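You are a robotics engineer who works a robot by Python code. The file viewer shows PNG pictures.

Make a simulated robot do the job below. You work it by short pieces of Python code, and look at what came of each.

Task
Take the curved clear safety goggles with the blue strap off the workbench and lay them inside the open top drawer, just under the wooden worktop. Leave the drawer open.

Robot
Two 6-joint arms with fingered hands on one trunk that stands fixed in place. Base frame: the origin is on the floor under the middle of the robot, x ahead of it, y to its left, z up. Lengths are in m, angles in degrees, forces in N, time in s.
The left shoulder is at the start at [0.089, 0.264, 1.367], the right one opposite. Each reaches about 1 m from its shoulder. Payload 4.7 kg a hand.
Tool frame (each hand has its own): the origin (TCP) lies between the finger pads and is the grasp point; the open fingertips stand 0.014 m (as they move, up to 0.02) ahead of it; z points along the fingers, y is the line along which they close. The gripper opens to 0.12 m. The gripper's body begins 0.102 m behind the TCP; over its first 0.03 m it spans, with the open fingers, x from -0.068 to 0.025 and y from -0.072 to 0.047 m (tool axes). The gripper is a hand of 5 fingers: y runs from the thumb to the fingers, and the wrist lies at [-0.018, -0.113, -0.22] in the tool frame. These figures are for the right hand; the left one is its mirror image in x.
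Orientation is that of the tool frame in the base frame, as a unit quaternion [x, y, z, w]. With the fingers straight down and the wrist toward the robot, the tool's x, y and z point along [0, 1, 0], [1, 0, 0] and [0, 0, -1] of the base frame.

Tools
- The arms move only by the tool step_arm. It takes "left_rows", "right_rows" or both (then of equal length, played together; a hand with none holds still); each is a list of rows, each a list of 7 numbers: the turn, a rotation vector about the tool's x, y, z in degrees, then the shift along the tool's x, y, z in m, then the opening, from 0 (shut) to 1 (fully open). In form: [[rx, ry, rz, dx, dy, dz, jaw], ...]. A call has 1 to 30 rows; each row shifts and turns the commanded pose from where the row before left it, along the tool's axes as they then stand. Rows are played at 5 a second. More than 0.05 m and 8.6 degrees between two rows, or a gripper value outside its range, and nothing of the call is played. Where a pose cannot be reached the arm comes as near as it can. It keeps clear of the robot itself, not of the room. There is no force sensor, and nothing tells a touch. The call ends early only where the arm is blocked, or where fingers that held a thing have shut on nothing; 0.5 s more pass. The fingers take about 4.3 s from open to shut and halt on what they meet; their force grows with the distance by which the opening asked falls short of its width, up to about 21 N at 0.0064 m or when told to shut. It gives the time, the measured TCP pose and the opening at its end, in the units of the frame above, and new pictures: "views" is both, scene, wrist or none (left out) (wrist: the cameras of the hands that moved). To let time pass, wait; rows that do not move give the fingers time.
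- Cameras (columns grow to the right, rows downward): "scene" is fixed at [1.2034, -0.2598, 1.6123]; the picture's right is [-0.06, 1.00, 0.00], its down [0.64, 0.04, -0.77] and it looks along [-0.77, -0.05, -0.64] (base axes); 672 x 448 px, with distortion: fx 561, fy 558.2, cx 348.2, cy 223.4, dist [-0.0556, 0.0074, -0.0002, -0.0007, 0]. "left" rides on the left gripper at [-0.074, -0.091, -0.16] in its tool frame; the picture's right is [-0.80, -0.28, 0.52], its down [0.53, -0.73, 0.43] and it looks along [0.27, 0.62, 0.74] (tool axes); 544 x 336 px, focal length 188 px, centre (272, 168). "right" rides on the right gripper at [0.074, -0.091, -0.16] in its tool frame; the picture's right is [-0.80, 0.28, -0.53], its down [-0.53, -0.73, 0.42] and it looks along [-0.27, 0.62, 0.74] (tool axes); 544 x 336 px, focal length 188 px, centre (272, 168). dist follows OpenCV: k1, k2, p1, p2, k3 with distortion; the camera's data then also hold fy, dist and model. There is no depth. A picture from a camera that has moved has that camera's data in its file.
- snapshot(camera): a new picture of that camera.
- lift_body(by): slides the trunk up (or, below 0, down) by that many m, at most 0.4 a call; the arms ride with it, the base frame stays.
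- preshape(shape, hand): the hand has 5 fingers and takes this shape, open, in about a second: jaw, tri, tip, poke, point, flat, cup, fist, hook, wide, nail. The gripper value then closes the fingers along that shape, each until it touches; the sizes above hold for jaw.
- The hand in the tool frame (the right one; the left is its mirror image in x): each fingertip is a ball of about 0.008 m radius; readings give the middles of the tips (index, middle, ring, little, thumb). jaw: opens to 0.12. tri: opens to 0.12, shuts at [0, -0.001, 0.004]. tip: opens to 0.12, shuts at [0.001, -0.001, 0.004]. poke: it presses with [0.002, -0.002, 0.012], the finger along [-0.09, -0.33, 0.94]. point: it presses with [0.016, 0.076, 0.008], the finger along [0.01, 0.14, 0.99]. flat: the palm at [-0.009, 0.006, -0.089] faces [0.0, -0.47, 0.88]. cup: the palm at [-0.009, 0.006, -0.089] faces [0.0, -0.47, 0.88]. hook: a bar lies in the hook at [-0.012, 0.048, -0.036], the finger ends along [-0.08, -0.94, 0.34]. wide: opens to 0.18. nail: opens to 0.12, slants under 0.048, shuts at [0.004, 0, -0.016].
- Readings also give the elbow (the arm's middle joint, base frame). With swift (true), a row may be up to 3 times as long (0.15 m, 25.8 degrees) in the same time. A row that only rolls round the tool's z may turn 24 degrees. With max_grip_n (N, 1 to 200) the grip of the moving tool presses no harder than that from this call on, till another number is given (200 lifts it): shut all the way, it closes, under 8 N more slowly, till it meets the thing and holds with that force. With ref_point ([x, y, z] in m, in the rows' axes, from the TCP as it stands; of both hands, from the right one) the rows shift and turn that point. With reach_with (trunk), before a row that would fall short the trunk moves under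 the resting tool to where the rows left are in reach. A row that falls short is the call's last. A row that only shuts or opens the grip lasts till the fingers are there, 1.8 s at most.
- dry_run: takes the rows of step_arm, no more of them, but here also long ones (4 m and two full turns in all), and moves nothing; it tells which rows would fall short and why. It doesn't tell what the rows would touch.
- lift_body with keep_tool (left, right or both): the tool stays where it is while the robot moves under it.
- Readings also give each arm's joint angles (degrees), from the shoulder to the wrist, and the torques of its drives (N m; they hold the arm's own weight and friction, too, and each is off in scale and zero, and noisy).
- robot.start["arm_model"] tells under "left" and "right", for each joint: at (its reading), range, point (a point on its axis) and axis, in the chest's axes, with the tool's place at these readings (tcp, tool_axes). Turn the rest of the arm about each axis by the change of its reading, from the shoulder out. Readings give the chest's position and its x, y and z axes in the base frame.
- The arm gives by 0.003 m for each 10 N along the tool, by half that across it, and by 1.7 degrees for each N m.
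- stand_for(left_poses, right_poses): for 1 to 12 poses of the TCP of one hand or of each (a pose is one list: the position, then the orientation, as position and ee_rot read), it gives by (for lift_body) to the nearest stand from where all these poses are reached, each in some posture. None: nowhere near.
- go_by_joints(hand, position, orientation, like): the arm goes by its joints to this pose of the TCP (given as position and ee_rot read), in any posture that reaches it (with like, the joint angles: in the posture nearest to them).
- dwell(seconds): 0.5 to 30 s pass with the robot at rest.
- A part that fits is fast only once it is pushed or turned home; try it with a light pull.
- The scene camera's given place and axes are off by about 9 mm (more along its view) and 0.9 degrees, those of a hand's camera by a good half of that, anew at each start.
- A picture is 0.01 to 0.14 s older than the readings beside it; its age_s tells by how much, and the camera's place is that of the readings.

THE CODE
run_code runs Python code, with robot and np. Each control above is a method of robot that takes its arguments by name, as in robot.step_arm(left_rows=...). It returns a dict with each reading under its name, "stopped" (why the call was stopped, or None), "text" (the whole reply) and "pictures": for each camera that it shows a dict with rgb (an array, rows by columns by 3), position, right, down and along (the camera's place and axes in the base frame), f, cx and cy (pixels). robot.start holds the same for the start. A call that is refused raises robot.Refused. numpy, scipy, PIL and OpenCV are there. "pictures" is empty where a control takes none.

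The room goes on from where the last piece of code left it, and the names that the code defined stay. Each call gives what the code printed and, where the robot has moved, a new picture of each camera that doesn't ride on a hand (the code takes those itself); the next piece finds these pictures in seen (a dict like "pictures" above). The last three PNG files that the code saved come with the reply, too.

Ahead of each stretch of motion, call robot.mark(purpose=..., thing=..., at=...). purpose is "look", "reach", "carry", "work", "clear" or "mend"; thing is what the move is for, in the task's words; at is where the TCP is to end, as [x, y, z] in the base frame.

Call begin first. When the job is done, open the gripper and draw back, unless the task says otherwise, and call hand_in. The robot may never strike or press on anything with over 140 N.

Request:
begin()

```text
The code runs in /workdir/runs/start0.
clock: 0.0
left_position: [0.7343, -0.0025, 1.1679]
left_ee_rot: [0.707, 0.707, 0.0, -0.002]
left_grip_width: 0.1195
left_shape: jaw
left_fingertips: [[-0.0071, 0.0687, 0.004], [0.013, 0.0671, 0.0053], [0.0323, 0.068, -0.0006], [0.0511, 0.067, -0.022], [-0.0011, -0.0687, 0.0034]]
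left_joint angles: [58.2, -12.5, 0.0, 90.2, -15.2, -109.4, 15.5]
left_joint torques: [21.36, -0.45, -0.28, 7.81, -0.39, 1.15, 0.12]
left_elbow: [0.4216, 0.1122, 1.1406]
right_position: [0.4102, -0.5223, 1.0367]
right_ee_rot: [0.707, 0.707, 0.0, -0.001]
right_grip_width: 0.1196
right_shape: jaw
right_fingertips: [[0.0075, 0.068, 0.0039], [-0.0131, 0.0684, 0.0045], [-0.0334, 0.0685, -0.0001], [-0.0512, 0.0666, -0.0211], [-0.0002, -0.0686, 0.0026]]
right_joint angles: [-35.4, 105.2, 0.0, 132.6, 30.9, -32.9, 75.8]
right_joint torques: [5.78, 18.06, -1.03, 0.53, -0.67, 0.59, 0.01]
right_elbow: [0.0755, -0.6821, 1.4585]
trunk travel left (down, up): [-0.834, 0.106]
chest position: [0.0049, -0.0045, 1.3563]
chest axes: [[1.0, 0.0004, -0.0035], [-0.0004, 1.0, 0.0027], [0.0035, -0.0027, 1.0]]
at 0 s; pictures: scene
```

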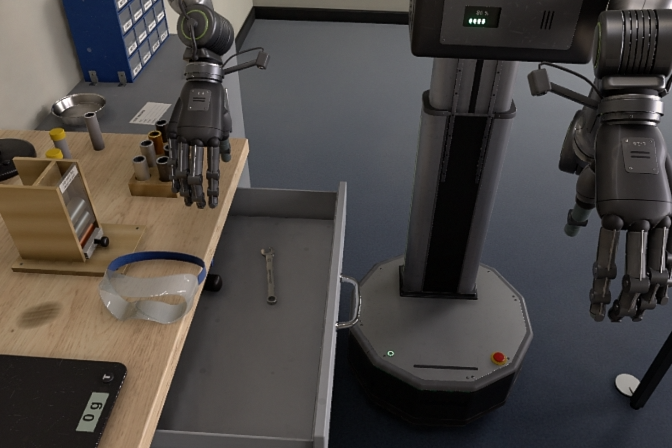

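```python
from PIL import Image
import json
print(robot.start.keys())
print(json.dumps(robot.start['arm_model'],default=lambda o: np.asarray(o).tolist()))
P={}
for c in ['scene','left','right']:
    r=robot.snapshot(camera=c)
    p=r['pictures'][c]; P[c]=p
    print(c,{k:v for k,v in p.items() if k!='rgb'})
    im=Image.fromarray(p['rgb']); im.resize((im.width*2,im.height*2),Image.LANCZOS).save(f'{c}0.png')
print(r['text'])
```

```text
dict_keys(['stopped', 'text', 'clock', 'left_position', 'left_ee_rot', 'left_grip_width', 'left_shape', 'left_fingertips', 'left_joint angles', 'left_joint torques', 'left_elbow', 'right_position', 'right_ee_rot', 'right_grip_width', 'right_shape', 'right_fingertips', 'right_joint angles', 'right_joint torques', 'right_elbow', 'trunk travel left (down, up)', 'chest position', 'chest axes', 'pictures', 'arm_model'])
{"left": {"at": [58.23, -12.54, 0.0, 90.22, -15.23, -109.44, 15.47], "range": [[-66.0, 170.0], [-23.0, 147.0], [0.0, 0.0], [2.0, 144.0], [-164.0, 164.0], [-115.0, 115.0], [-172.0, 172.0]], "point": [[0.0653, 0.1949, 0.0], [0.0842, 0.2674, 0.01], [0.1791, 0.2238, -0.0643], [0.4173, 0.1141, -0.2112], [0.4956, 0.0772, -0.1446], [0.6111, 0.0222, 0.0365], [0.6445, 0.0221, -0.0072]], "axis": [[0.001, -0.9561, -0.2929], [0.5237, -0.2491, 0.8147], [0.0, 0.0, 0.0], [-0.4216, -0.9068, -0.0062], [-0.5208, 0.2477, -0.8169], [-0.2118, -0.9645, -0.1575], [-0.6065, 0.0034, 0.7951]], "slides": [false, false, false, false, false, false, false], "tcp": [0.7258, 0.0034, -0.183], "tool_axes": [[-0.0003, 1.0, -0.0045], [1.0, 0.0003, 0.0058], [0.0058, -0.0045, -1.0]]}, "right": {"at": [-35.41, 105.25, 0.0, 132.63, 30.89, -32.92, 75.77], "range": [[-66.0, 170.0], [-23.0, 147.0], [0.0, 0.0], [2.0, 144.0], [-164.0, 164.0], [-115.0, 115.0], [-172.0, 172.0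]], "point": [[0.0653, -0.1876, 0.0011], [0.0523, -0.2619, 0.0052], [0.0497, -0.3852, 0.0399], [0.07, -0.6784, 0.1033], [0.1516, -0.6503, 0.0362], [0.2879, -0.534, -0.0943], [0.3213, -0.5342, -0.138]], "axis": [[-0.001, -0.9545, 0.2981], [-0.8169, 0.1727, 0.5503], [0.0, 0.0, 0.0], [0.5764, 0.2104, 0.7896], [0.615, 0.5246, -0.5887], [0.7709, -0.2429, 0.5888], [0.6064, -0.003, -0.7952]], "slides": [false, false, false, false, false, false, false], "tcp": [0.4026, -0.517, -0.314], "tool_axes": [[-0.0006, 1.0, -0.0042], [1.0, 0.0006, 0.0057], [0.0058, -0.0042, -1.0]]}}
scene {'position': array([ 1.2034, -0.2598,  1.6123]), 'right': array([-0.0634,  0.998 ,  0.    ]), 'down': array([ 0.637 ,  0.0405, -0.7698]), 'along': array([-0.7683, -0.0488, -0.6383]), 'f': 561.0, 'cx': 348.2, 'cy': 223.4, 'fy': 558.2, 'dist': array([-0.0556,  0.0074, -0.0002, -0.0007,  0.    ]), 'model': 'radial', 'age_s': 0.095}
left {'position': array([ 0.6423, -0.076 ,  1.3287]), 'right': array([-0.281 , -0.8032, -0.5252]), 'down': array([-0.7328,  0.533 , -0.4231]), 'along': array([ 0.6198,  0.266 , -0.7383]), 'f': 188.4, 'cx': 272.0, 'cy': 168.0, 'age_s': 0.023}
right {'position': array([ 0.3198, -0.4488,  1.1965]), 'right': array([ 0.2813, -0.8048,  0.5227]), 'down': array([-0.7329, -0.5318, -0.4245]), 'along': array([ 0.6196, -0.2636, -0.7394]), 'f': 188.4, 'cx': 272.0, 'cy': 168.0, 'age_s': 0.031}
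taken
at 0 s; pictures: scene0.png, left0.png, right0.png
```

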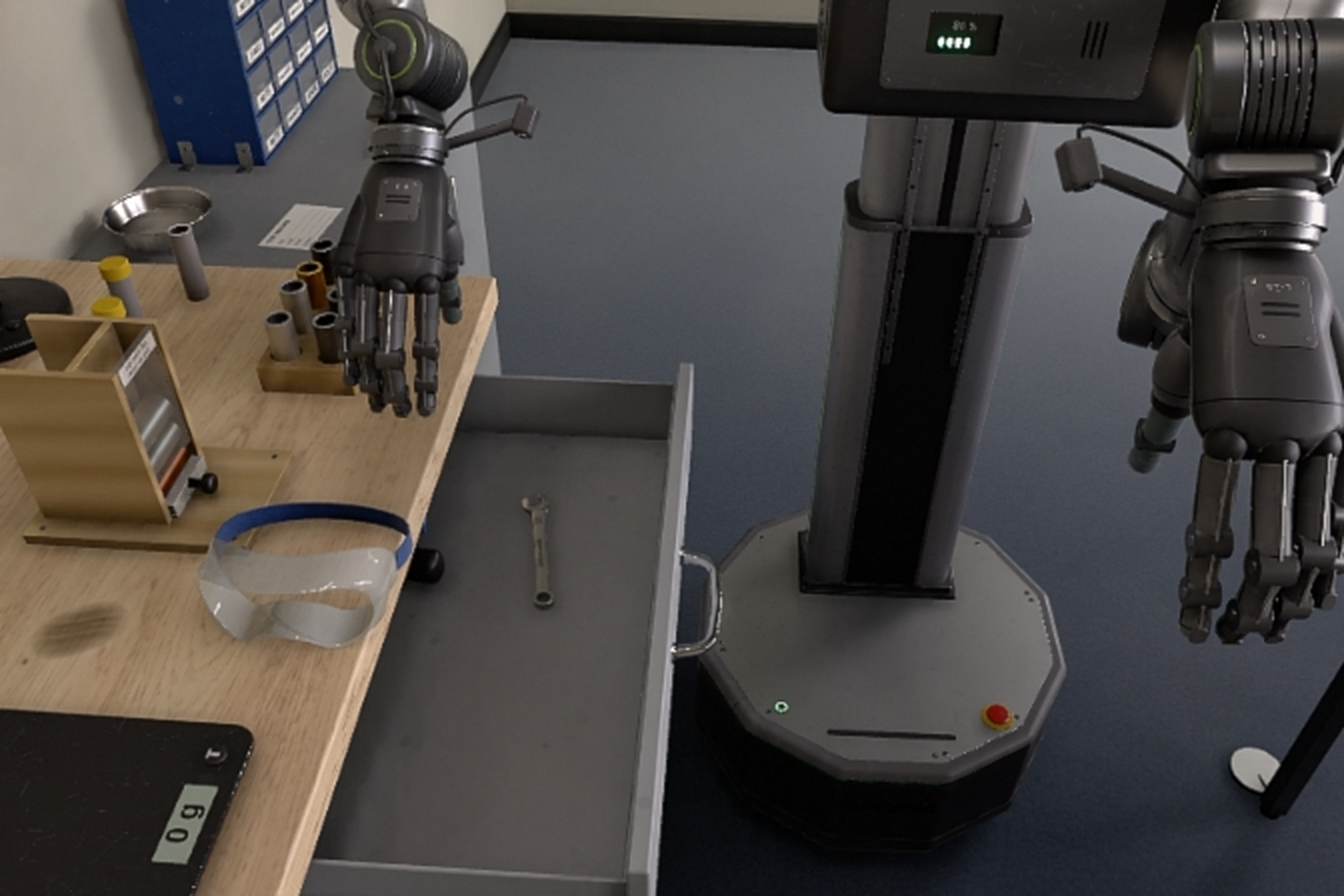

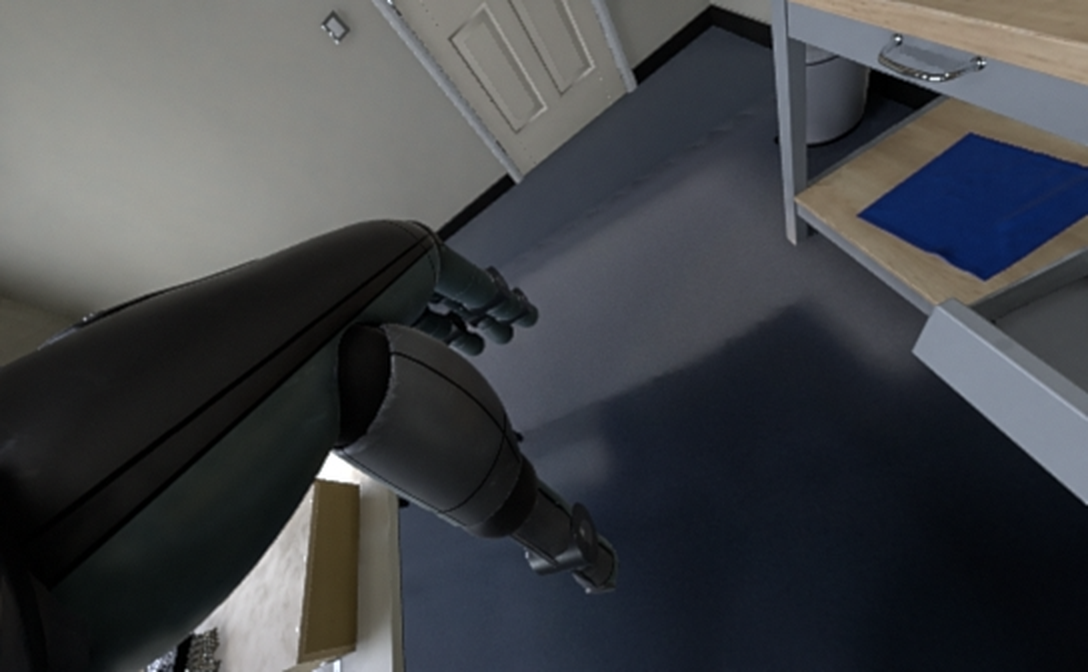

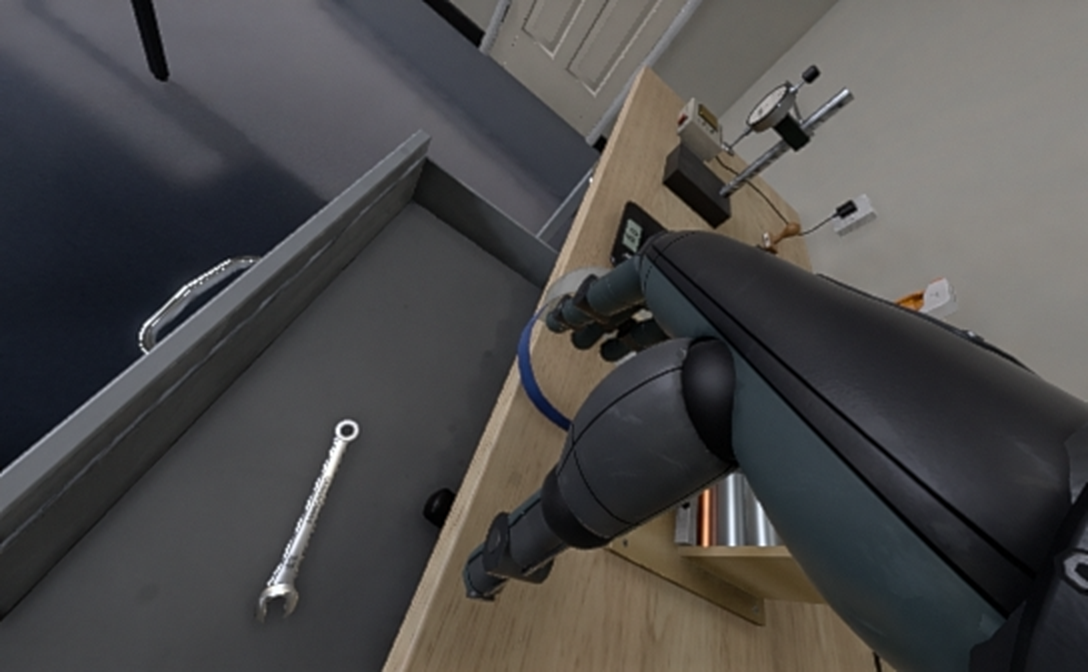

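```python
import cv2
from PIL import ImageDraw
from scipy.spatial.transform import Rotation as R
def crop(p,box,s,name,grid=20,gain=1.0):
    im=Image.fromarray(np.clip(p['rgb'].astype(float)*gain,0,255).astype(np.uint8)).crop(box); im=im.resize((im.width*s,im.height*s),Image.BICUBIC)
    d=ImageDraw.Draw(im)
    if grid:
        for x in range((box[0]//grid+1)*grid,box[2],grid):
            X=(x-box[0]+.5)*s; d.line([(X,0),(X,8)],fill=(255,255,0)); d.text((X+2,8),str(x),fill=(255,255,0))
            for y in range((box[1]//grid+1)*grid,box[3],grid):
                Y=(y-box[1]+.5)*s; d.ellipse([X-1,Y-1,X+1,Y+1],fill=(255,0,0))
        for y in range((box[1]//grid+1)*grid,box[3],grid):
            Y=(y-box[1]+.5)*s; d.line([(0,Y),(8,Y)],fill=(255,255,0)); d.text((10,Y-4),str(y),fill=(255,255,0))
    im.save(name)
def ray(p,u,v):
    K=np.array([[p['f'],0,p['cx']],[0,p.get('fy',p['f']),p['cy']],[0,0,1]])
    d=p.get('dist',np.zeros(5))
    x,y=cv2.undistortPoints(np.array([[[u,v]]],float),K,np.array(d,float))[0,0]
    w=x*p['right']+y*p['down']+p['along']
    return np.array(p['position']),w/np.linalg.norm(w)
def proj(p,X):
    X=np.atleast_2d(X)-p['position']
    c=np.stack([X@p['right'],X@p['down'],X@p['along']],1)
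    K=np.array([[p['f'],0,p['cx']],[0,p.get('fy',p['f']),p['cy']],[0,0,1]])
    return cv2.projectPoints(c,np.zeros(3),np.zeros(3),K,np.array(p.get('dist',np.zeros(5)),float))[0][:,0]
def onz(p,u,v,z):
    o,w=ray(p,u,v); return o+w*(z-o[2])/w[2]
def tri(*obs):
    A=np.zeros((3,3));b=np.zeros(3);rs=[]
    for p,u,v in obs:
        o,w=ray(p,u,v);M=np.eye(3)-np.outer(w,w);A+=M;b+=M@o;rs.append((o,M))
    X=np.linalg.solve(A,b); return X.round(4),[round(float(np.linalg.norm(M@(X-o))),4) for o,M in rs]
crop(P['scene'],(80,230,240,345),8,'a.png',10)
crop(P['scene'],(140,160,380,448),4,'b.png')
crop(P['right'],(100,40,340,336),4,'c.png',gain=1.4)
```

```text
at 0 s; pictures: a.png, b.png, c.png
```

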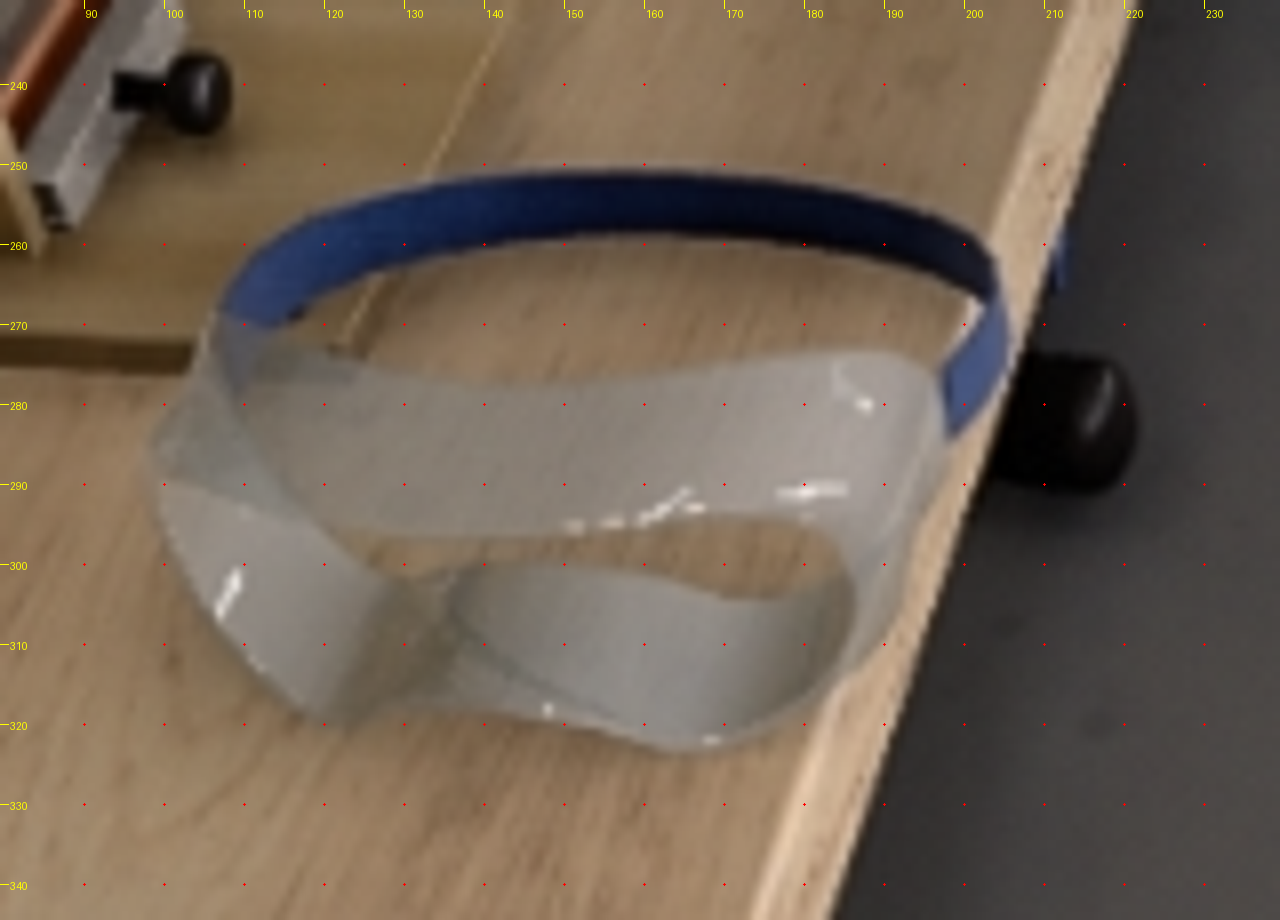

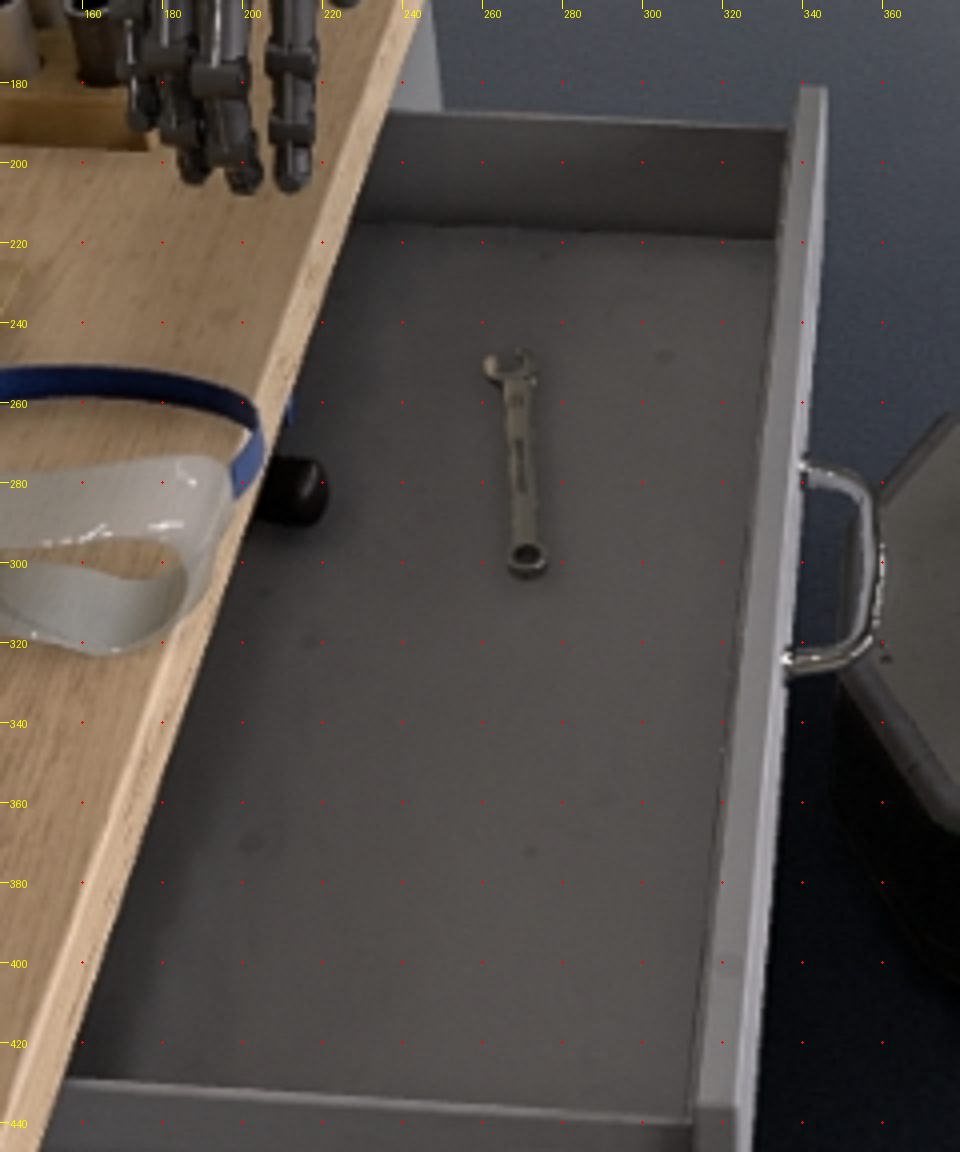

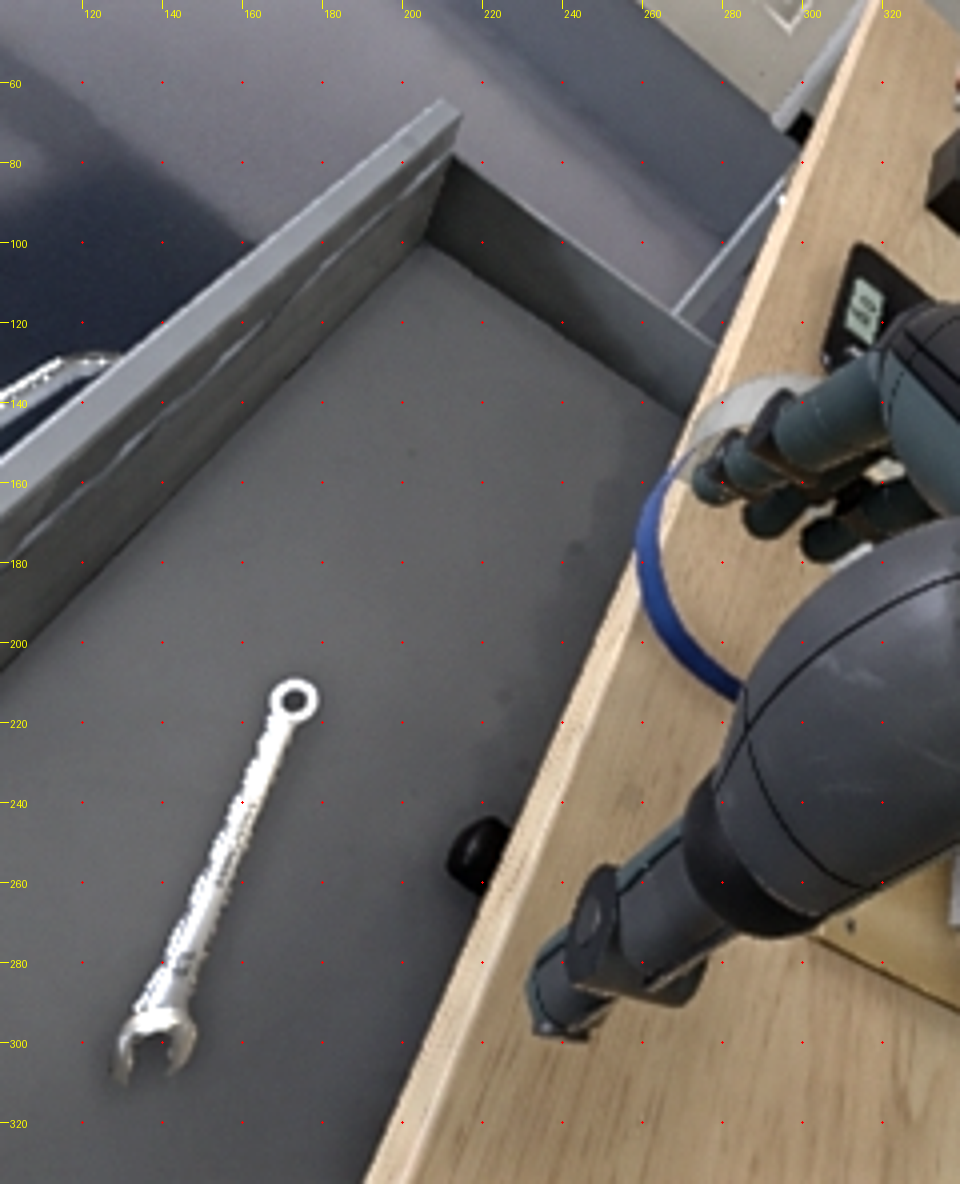

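```python
S,Rr,L=P['scene'],P['right'],P['left']
print('ring',tri((S,271.3,298.8),(Rr,173,214.5)))
print('fork',tri((S,267.2,252.3),(Rr,138.8,298)))
print('front top far inner',tri((S,313.5,436),(Rr,215,68.5)))
print('front top far outer',tri((S,323.5,436),(Rr,210,64)))
print('side top',tri((S,312.5,439.5),(Rr,213,78)))
print('scale disp',tri((S,93,411.5),(Rr,315.5,117)))
print('scale btn',tri((S,107.5,377.5),(Rr,306,129)))
print('screw',tri((S,138,228.5),(Rr,312.3,271)))
print('board corner',tri((S,145.5,226),(Rr,302,273)))
st=robot.start
for h in ['left','right']:
    Rm=R.from_quat(st[h+'_ee_rot']);T=Rm.apply(np.array(st[h+'_fingertips']))+st[h+'_position']
    print(h,proj(S,T).round(1), proj(P[h],T).round(1))
crop(P['scene'],(0,110,260,290),5,'a.png',10,1.3)
crop(P['scene'],(550,190,672,335),7,'b.png',10,2)
crop(P['left'],(380,0,544,260),4,'c.png',gain=1.2)
```

```text
ring (array([ 0.4345, -0.4515,  0.7675]), [0.0138, 0.0138])
fork (array([ 0.2973, -0.4824,  0.7688]), [0.0152, 0.0152])
front top far inner (array([ 0.7823, -0.3276,  0.8599]), [0.0093, 0.0093])
front top far outer (array([ 0.782 , -0.3127,  0.8618]), [0.0097, 0.0097])
side top (array([ 0.7751, -0.332 ,  0.8361]), [0.0082, 0.0082])
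scale disp (array([ 0.8087, -0.6273,  0.9226]), [0.0106, 0.0106])
scale btn (array([ 0.75  , -0.6225,  0.9145]), [0.0198, 0.0198])
screw (array([ 0.4133, -0.7053,  0.9127]), [0.0128, 0.0128])
board corner (array([ 0.4036, -0.6907,  0.9097]), [0.0165, 0.0165])
left [[609.6 318.3]
 [627.7 318.7]
 [648.1 316.3]
 [673.  302.5]
 [582.5 233.3]] [[262.7 158.1]
 [251.3 167.9]
 [236.9 173.3]
 [214.2 174.9]
 [298.1 278.7]]
right [[224.  207.9]
 [212.  207.9]
 [199.7 205.3]
 [187.4 194.3]
 [236.9 162.3]] [[281.6 158.9]
 [294.1 167.6]
 [308.3 174.3]
 [330.2 176.2]
 [248.1 281.5]]
at 0 s; pictures: a.png, b.png, c.png
```

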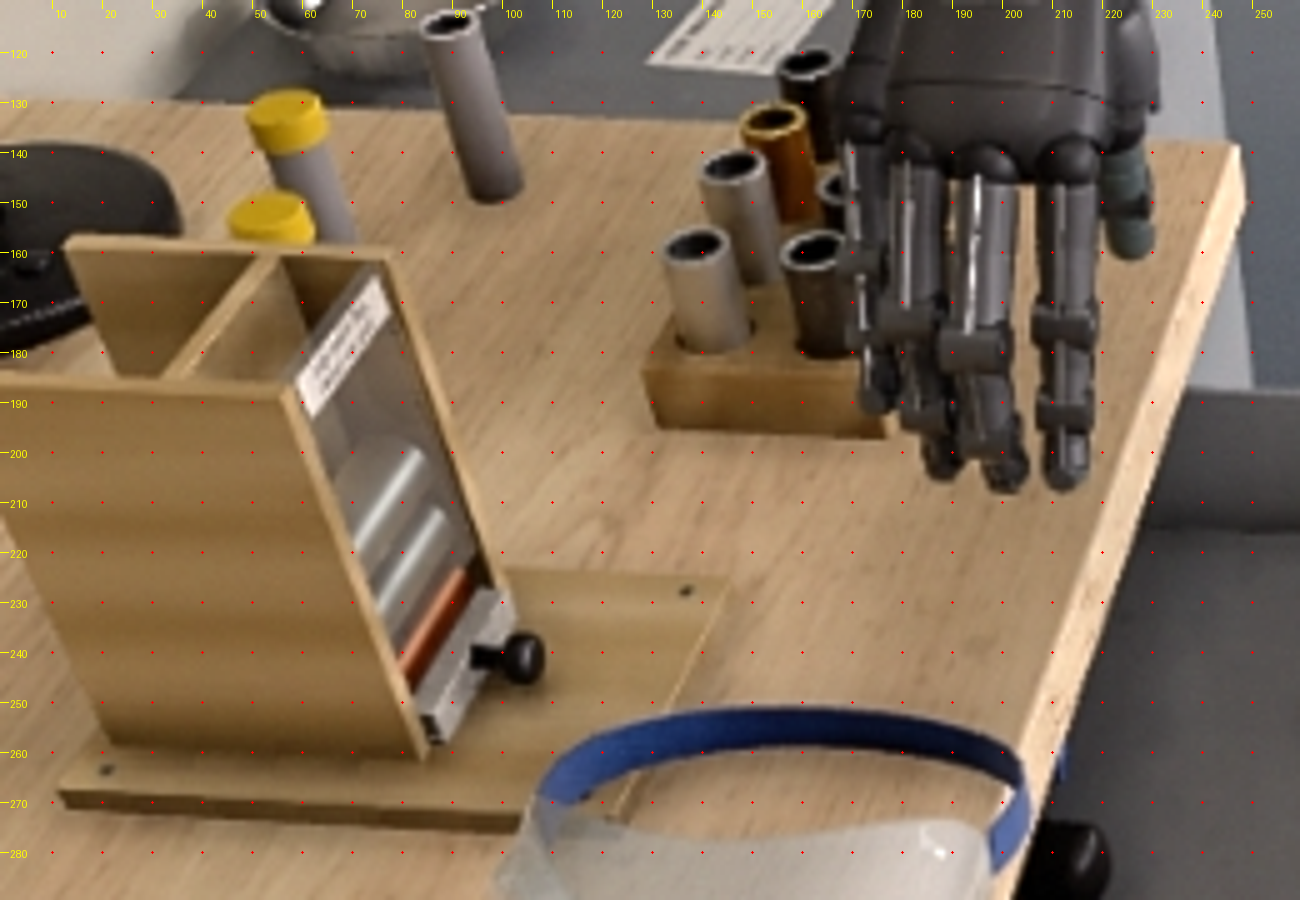

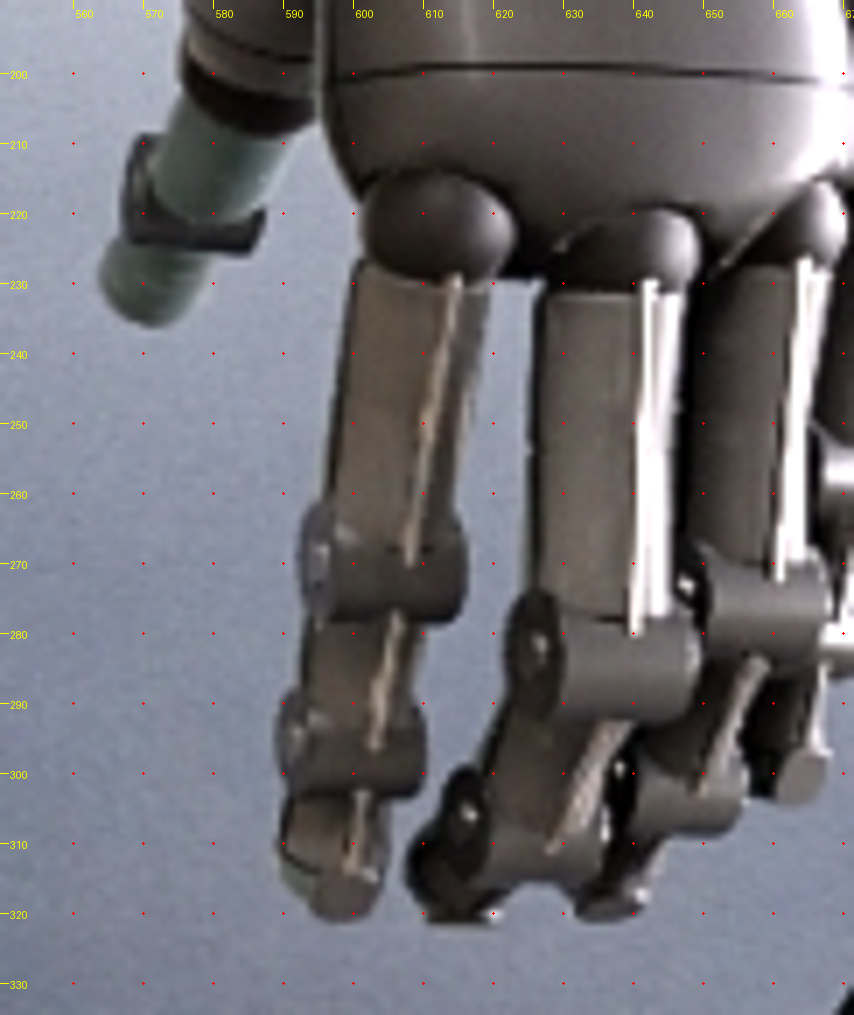

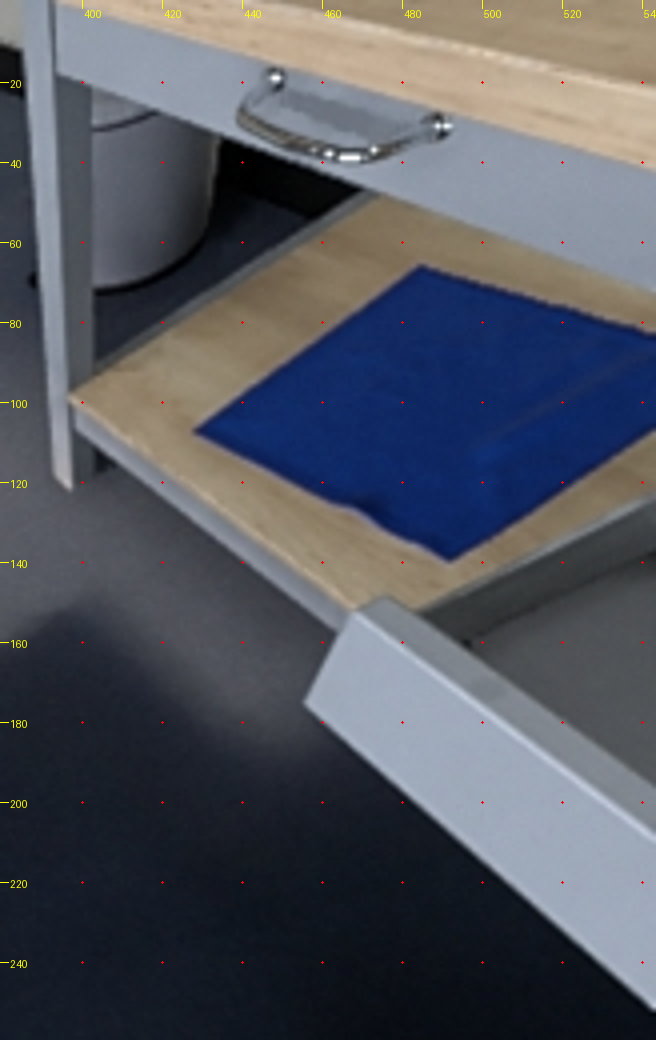

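```python
from scipy.optimize import least_squares
def adj(p,d):
    q=dict(p); B=np.stack([p['right'],p['down'],p['along']],1)
    B2=B@R.from_rotvec(d[:3]).as_matrix()
    q['right'],q['down'],q['along']=B2.T; q['position']=p['position']+B@d[3:]; return q
tips={h:R.from_quat(st[h+'_ee_rot']).apply(np.array(st[h+'_fingertips']))+st[h+'_position'] for h in ['left','right']}
known=[('S',tips['right'][0],212.5,203,1),('S',tips['right'][1],200.5,203.5,1),('S',tips['right'][2],188,201,1),('S',tips['right'][3],175,188.5,1.5),('S',tips['right'][4],225.5,156.8,1),
('S',tips['left'][0],596.5,313.5,1.5),('S',tips['left'][1],615,314,1.5),('S',tips['left'][4],571,229,1.5),
('R0',tips['right'][0],278.5,159.5,2),('R0',tips['right'][1],291.5,167.5,2),('R0',tips['right'][2],306,173.5,2)]
pts={'ring':[('S',271.3,298.8),('R0',173,214.5)],'fork':[('S',267.2,252.3),('R0',138.8,298)],
'fi':[('S',313.5,436),('R0',215,68.5),('L0',476,148.5)],'fo':[('S',323.5,436),('R0',210,64),('L0',467.5,152.5)],
'side':[('S',312.5,439.5),('R0',213,78)],'disp':[('S',93,411.5),('R0',315.5,117)],'btn':[('S',107.5,377.5),('R0',306,129)],
'screw':[('S',136.8,227.8),('R0',312.3,271)],'spot1':[('S',305.8,248.5),('R0',74,296)],'spot2':[('S',272,372.3),('R0',202.3,152.5)],'spot3':[('S',202,370.5),('R0',243.5,176.5)]}
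views={'S':(S,0),'R0':(Rr,1),'L0':(L,2)}
def bundle(pts,known,extra=None):
    names=list(pts)
    X0=np.array([tri(*[(views[v][0],a,b) for v,a,b in pts[n]])[0] for n in names])
    def res(x):
        d=x[:18].reshape(3,6);X=x[18:].reshape(-1,3)
        C={k:adj(p,d[i]) for k,(p,i) in views.items()}
        r=[d[0,:3]/np.radians(.8),d[0,3:]/np.array([.007,.007,.012]),d[1,:3]/np.radians(.5),d[1,3:]/.004,d[2,:3]/np.radians(.5),d[2,3:]/.004]
        for v,Y,a,b,s in known: r.append((proj(C[v],Y)[0]-[a,b])/s)
        for n,Y in zip(names,X):
            for v,a,b in pts[n]: r.append((proj(C[v],Y)[0]-[a,b])/0.7)
        if extra: r.append(np.array(extra(dict(zip(names,X)),C)))
        return np.concatenate(r)
    s=least_squares(res,np.r_[np.zeros(18),X0.ravel()],loss='soft_l1',f_scale=2,x_scale=0.01)
    d=s.x[:18].reshape(3,6);X=dict(zip(names,s.x[18:].reshape(-1,3)))
    C={k:adj(p,d[i]) for k,(p,i) in views.items()}
    print(np.degrees(d[:,:3]).round(2),d[:,3:].round(4))
    for n in names: print(n,X[n].round(4),[(proj(C[v],X[n])[0]-[a,b]).round(1).tolist() for v,a,b in pts[n]])
    print([(proj(C[v],Y)[0]-[a,b]).round(1).tolist() for v,Y,a,b,s_ in known])
    return d,X,C
D,X,C=bundle(pts,known,lambda X,C:[(X['spot1'][2]-X['spot2'][2])/.001,(X['spot3'][2]-X['spot2'][2])/.001])
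Sc,Rc=C['S'],C['R0']
for z in [.89,.9,.91,.92]:
    print(z,[onz(Sc,u,v,z).round(3).tolist() for u,v in [(246,138.5),(212.5,230),(173.5,344),(140,431)]],[onz(Rc,u,v,z).round(3).tolist() for u,v in [(202.5,335),(244,228),(283,131),(319,42)]])
```

```text
[[-0.21  1.09 -0.23]
 [ 0.21  0.38 -0.21]
 [-0.04 -0.12  0.02]] [[ 0.0006  0.0036  0.002 ]
 [ 0.002   0.0011 -0.001 ]
 [-0.0004  0.0002  0.0006]]
ring [ 0.4362 -0.4424  0.7564] [[0.1, -0.0], [0.1, 0.0]]
fork [ 0.2944 -0.4735  0.753 ] [[0.4, -0.0], [0.2, 0.1]]
fi [ 0.7888 -0.3194  0.8575] [[-0.2, -0.1], [-0.0, -0.0], [-0.2, 0.1]]
fo [ 0.789  -0.3043  0.8591] [[0.3, 0.1], [0.2, 0.1], [0.1, -0.1]]
side [ 0.7811 -0.3228  0.8328] [[-0.5, 0.1], [-1.0, -0.4]]
disp [ 0.8093 -0.6186  0.9218] [[-0.3, -0.1], [-0.8, -0.2]]
btn [ 0.7519 -0.6193  0.9179] [[0.7, 0.3], [5.1, 0.4]]
screw [ 0.4138 -0.6941  0.9135] [[-0.1, -0.1], [-0.1, -0.0]]
spot1 [ 0.272  -0.3907  0.7497] [[-0.2, -0.2], [-0.1, -0.1]]
spot2 [ 0.6091 -0.4146  0.7499] [[0.2, 0.1], [0.1, 0.2]]
spot3 [ 0.6139 -0.5423  0.7499] [[0.0, 0.0], [0.0, 0.0]]
[[-0.2, 0.1], [-0.3, -0.5], [-0.2, -0.6], [0.3, 0.7], [0.1, 0.7], [0.5, -0.0], [-0.0, -0.1], [-0.4, 0.2], [0.2, -0.8], [-0.4, -0.0], [-0.7, 0.8]]
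0.89 [[0.038, -0.558, 0.89], [0.384, -0.557, 0.89], [0.664, -0.554, 0.89], [0.816, -0.557, 0.89]] [[0.289, -0.556, 0.89], [0.433, -0.554, 0.89], [0.708, -0.554, 0.89], [1.463, -0.556, 0.89]]
0.9 [[0.054, -0.554, 0.9], [0.395, -0.553, 0.9], [0.671, -0.55, 0.9], [0.821, -0.553, 0.9]] [[0.29, -0.553, 0.9], [0.429, -0.551, 0.9], [0.695, -0.551, 0.9], [1.426, -0.552, 0.9]]
0.91 [[0.07, -0.549, 0.91], [0.406, -0.549, 0.91], [0.679, -0.545, 0.91], [0.827, -0.549, 0.91]] [[0.291, -0.549, 0.91], [0.425, -0.547, 0.91], [0.683, -0.548, 0.91], [1.389, -0.549, 0.91]]
0.92 [[0.087, -0.545, 0.92], [0.418, -0.545, 0.92], [0.686, -0.541, 0.92], [0.832, -0.545, 0.92]] [[0.292, -0.546, 0.92], [0.421, -0.544, 0.92], [0.67, -0.544, 0.92], [1.352, -0.546, 0.92]]
at 0 s; pictures: none, as the robot has not moved
```

```python
def topview(p,z,x0,x1,y0,y1,res=0.0004,gain=1.2):
    # columns: y grows right; rows: x grows down
    ys=np.arange(y0,y1,res);xs=np.arange(x0,x1,res)
    Y,Xg=np.meshgrid(ys,xs);G=np.stack([Xg,Y,np.full_like(Y,z)],-1).reshape(-1,3)
    uv=proj(p,G).reshape(*Y.shape,2).astype(np.float32)
    im=Image.fromarray(np.clip(cv2.remap(p['rgb'],uv[...,0],uv[...,1],cv2.INTER_CUBIC)*gain,0,255).astype(np.uint8))
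    d=ImageDraw.Draw(im)
    for x in np.arange(np.ceil(x0/.02)*.02,x1,.02):
        d.text((0,(x-x0)/res),'%.2f'%x,fill=(255,255,0))
        for y in np.arange(np.ceil(y0/.02)*.02,y1,.02):
            a,b=(y-y0)/res,(x-x0)/res;d.ellipse([a-1,b-1,a+1,b+1],fill=(255,0,0));d.text((a,0),'%.2f'%y,fill=(255,255,0))
    return im
ims=[topview(Sc,z,.46,.72,-.72,-.5) for z in (.905,.935,.965)]
W=Image.new('RGB',(sum(i.width for i in ims),ims[0].height))
for k,i in enumerate(ims): W.paste(i,(k*i.width,0))
W.save('a.png')
ims=[topview(Rc,z,.46,.72,-.72,-.5) for z in (.905,.935,.965)]
for k,i in enumerate(ims): W.paste(i,(k*i.width,0))
W.save('b.png')
crop(Rr,(245,115,345,225),9,'c.png',10,1.5)
```

```text
at 0 s; pictures: a.png, b.png, c.png
```

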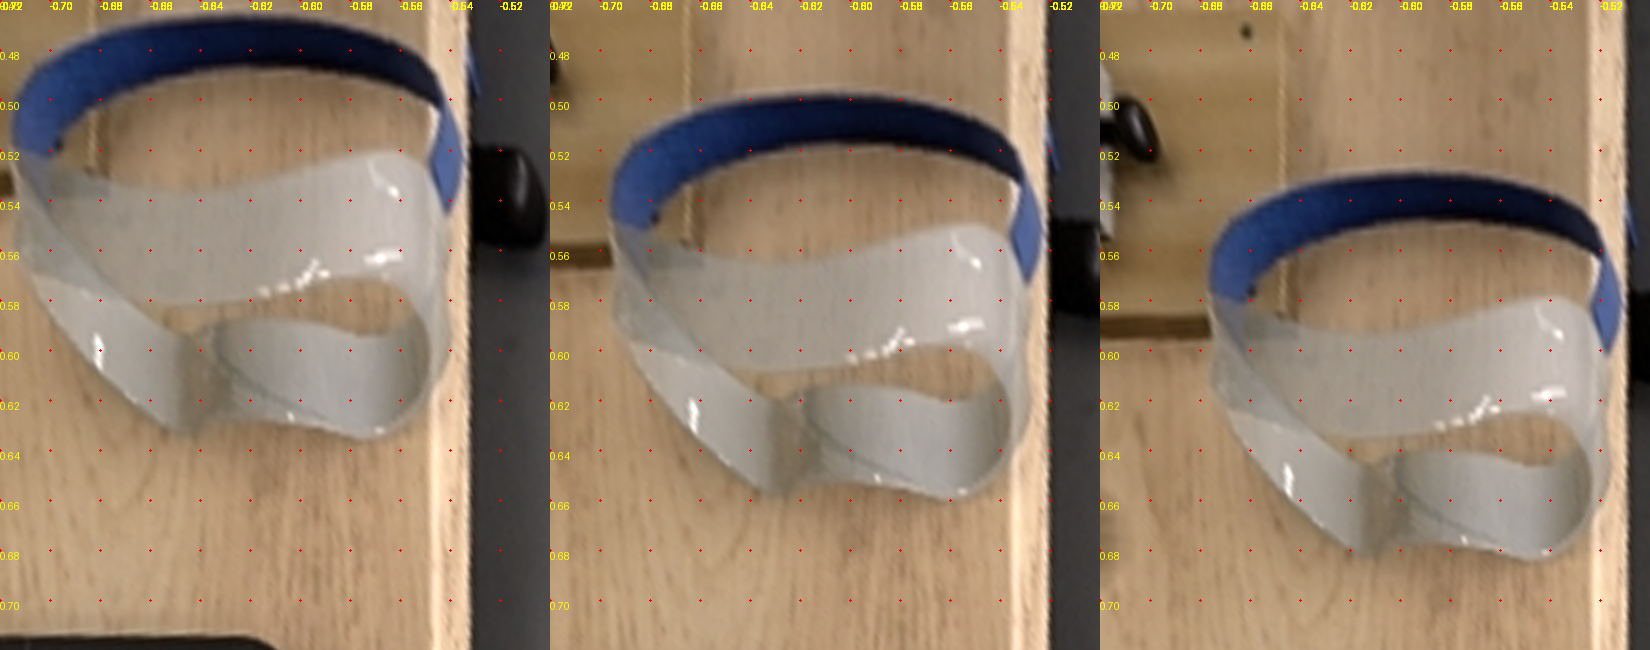

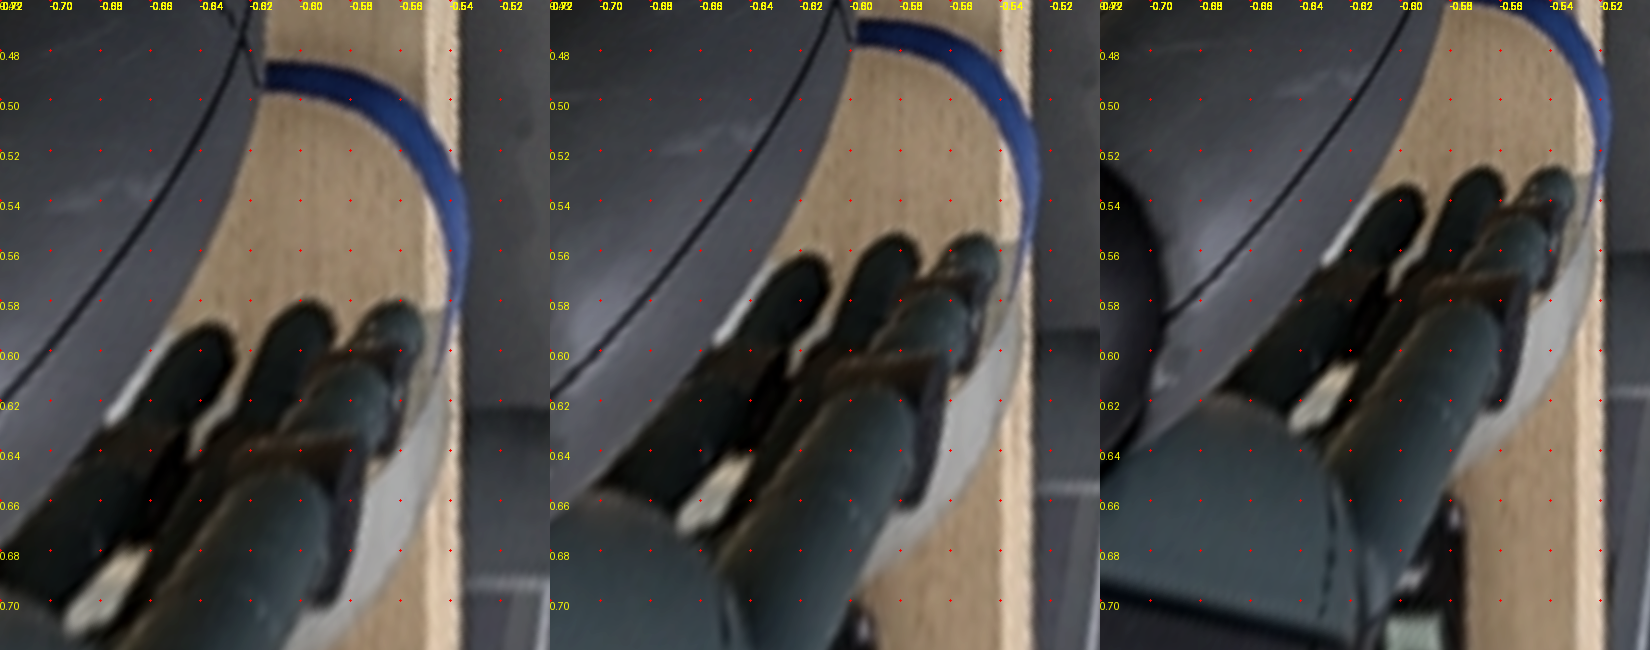

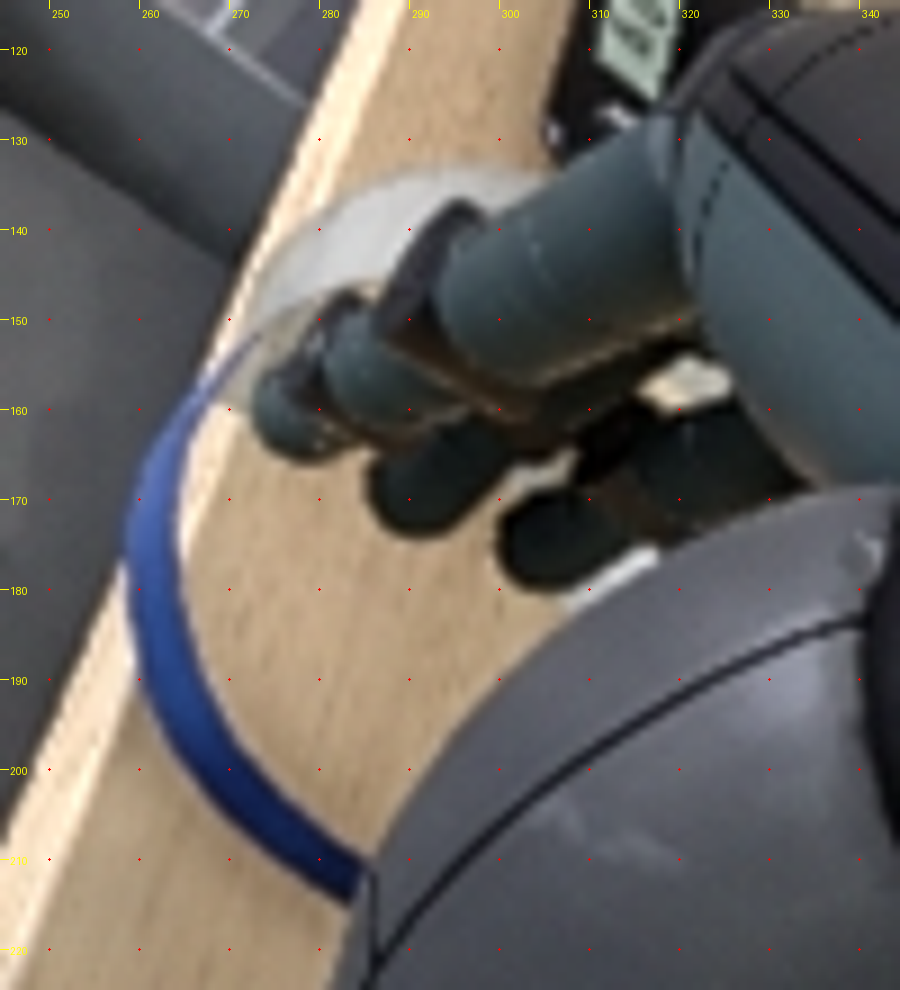

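```python
Rdown=R.from_matrix(np.array([[0,1,0],[1,0,0],[0,0,-1]],float).T)
cmd={'p':np.array(st['right_position']),'R':R.from_quat(st['right_ee_rot']),'j':1.0}
def rows_for(poses,start=None):
    s=start or cmd; p,Rm=s['p'],s['R'];rows=[]
    for q,Rq,j in poses:
        rows.append([*np.degrees((Rm.inv()*Rq).as_rotvec()),*Rm.inv().apply(np.array(q)-p),float(j)]);p,Rm=np.array(q),Rq
    return [[float(v) for v in r] for r in rows]
def ease(n): t=np.arange(1,n+1)/n; return t*t*(3-2*t)
def line(q,Rq,j,n):
    dv=(cmd['R'].inv()*Rq).as_rotvec()
    return [(cmd['p']+(np.array(q)-cmd['p'])*s,cmd['R']*R.from_rotvec(dv*s),cmd['j']+(j-cmd['j'])*(k+1)/n) for k,s in enumerate(ease(n))]
def play(poses,**kw):
    r=robot.step_arm(right_rows=rows_for(poses),**kw)
    cmd['p'],cmd['R'],cmd['j']=np.array(poses[-1][0]),poses[-1][1],poses[-1][2]
    print({k:v for k,v in r.items() if k.startswith('right') or k in('stopped','clock','chest position')})
    return r
print(robot.dry_run(right_rows=rows_for([([.615,-.607,1.035],Rdown,.75),([.625,-.607,.965],Rdown,.75),([.625,-.607,1.02],Rdown,.3),([.67,-.44,1.02],Rdown,.3),([.67,-.44,.815],Rdown,.3),([.65,-.44,1.05],Rdown,.7)]))['text'])
print('dispenser',onz(Sc,85,261.5,.913),onz(Sc,56.5,187,1.07),onz(Sc,56.5,187,1.06))
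```

```text
every row is in reach
right fingertips at the last pose, as now bent (base frame): [[0.715, -0.433, 1.049], [0.715, -0.453, 1.048], [0.716, -0.473, 1.053], [0.714, -0.491, 1.075], [0.578, -0.44, 1.05]]
dispenser [ 0.51166094 -0.7554569   0.913     ] [ 0.50039779 -0.7623284   1.07      ] [ 0.487323   -0.77167633  1.06      ]
at 0 s; pictures: scene
```

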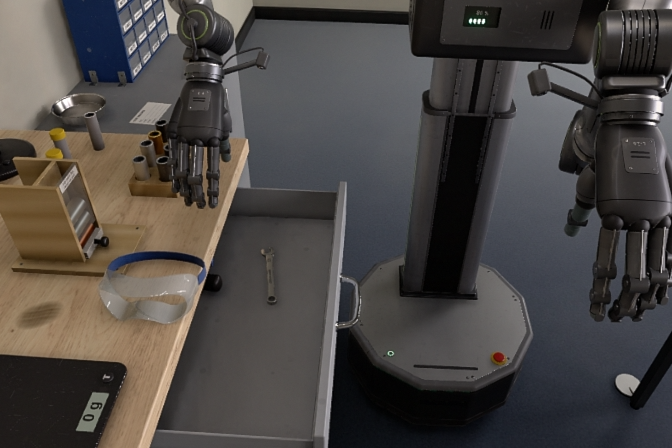

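```python
robot.mark(purpose='reach',thing='safety goggles',at=[.622,-.605,1.025])
r1=play(line([.622,-.605,1.025],Rdown,.72,10),views='both')
R1=r1['pictures']['right'];S1=r1['pictures']['scene']
crop(R1,(160,120,380,336),5,'a.png',10,1.3)
crop(S1,(70,190,240,345),7,'b.png',10,1.2)
```

```text
{'stopped': None, 'clock': 3.6, 'right_position': [0.619, -0.6045, 1.0274], 'right_ee_rot': [0.707, 0.707, 0.0, -0.001], 'right_grip_width': 0.0885, 'right_shape': 'jaw', 'right_fingertips': [[0.0069, 0.0509, 0.0041], [-0.0127, 0.0517, 0.0056], [-0.0314, 0.0531, 0.0008], [-0.0506, 0.0538, -0.0157], [0.0006, -0.0521, 0.0043]], 'right_joint angles': [14.6, 62.3, 0.0, 94.6, 58.3, -69.3, 8.8], 'right_joint torques': [15.46, 25.17, -0.25, 4.03, -0.08, 1.56, -0.05], 'right_elbow': [0.1843, -0.6373, 1.1772], "right joints allow a turn about the tool's z of": [80.0, -90.0], 'chest position': [0.0068, -0.0042, 1.3558]}
at 4 s; pictures: scene, a.png, b.png
```

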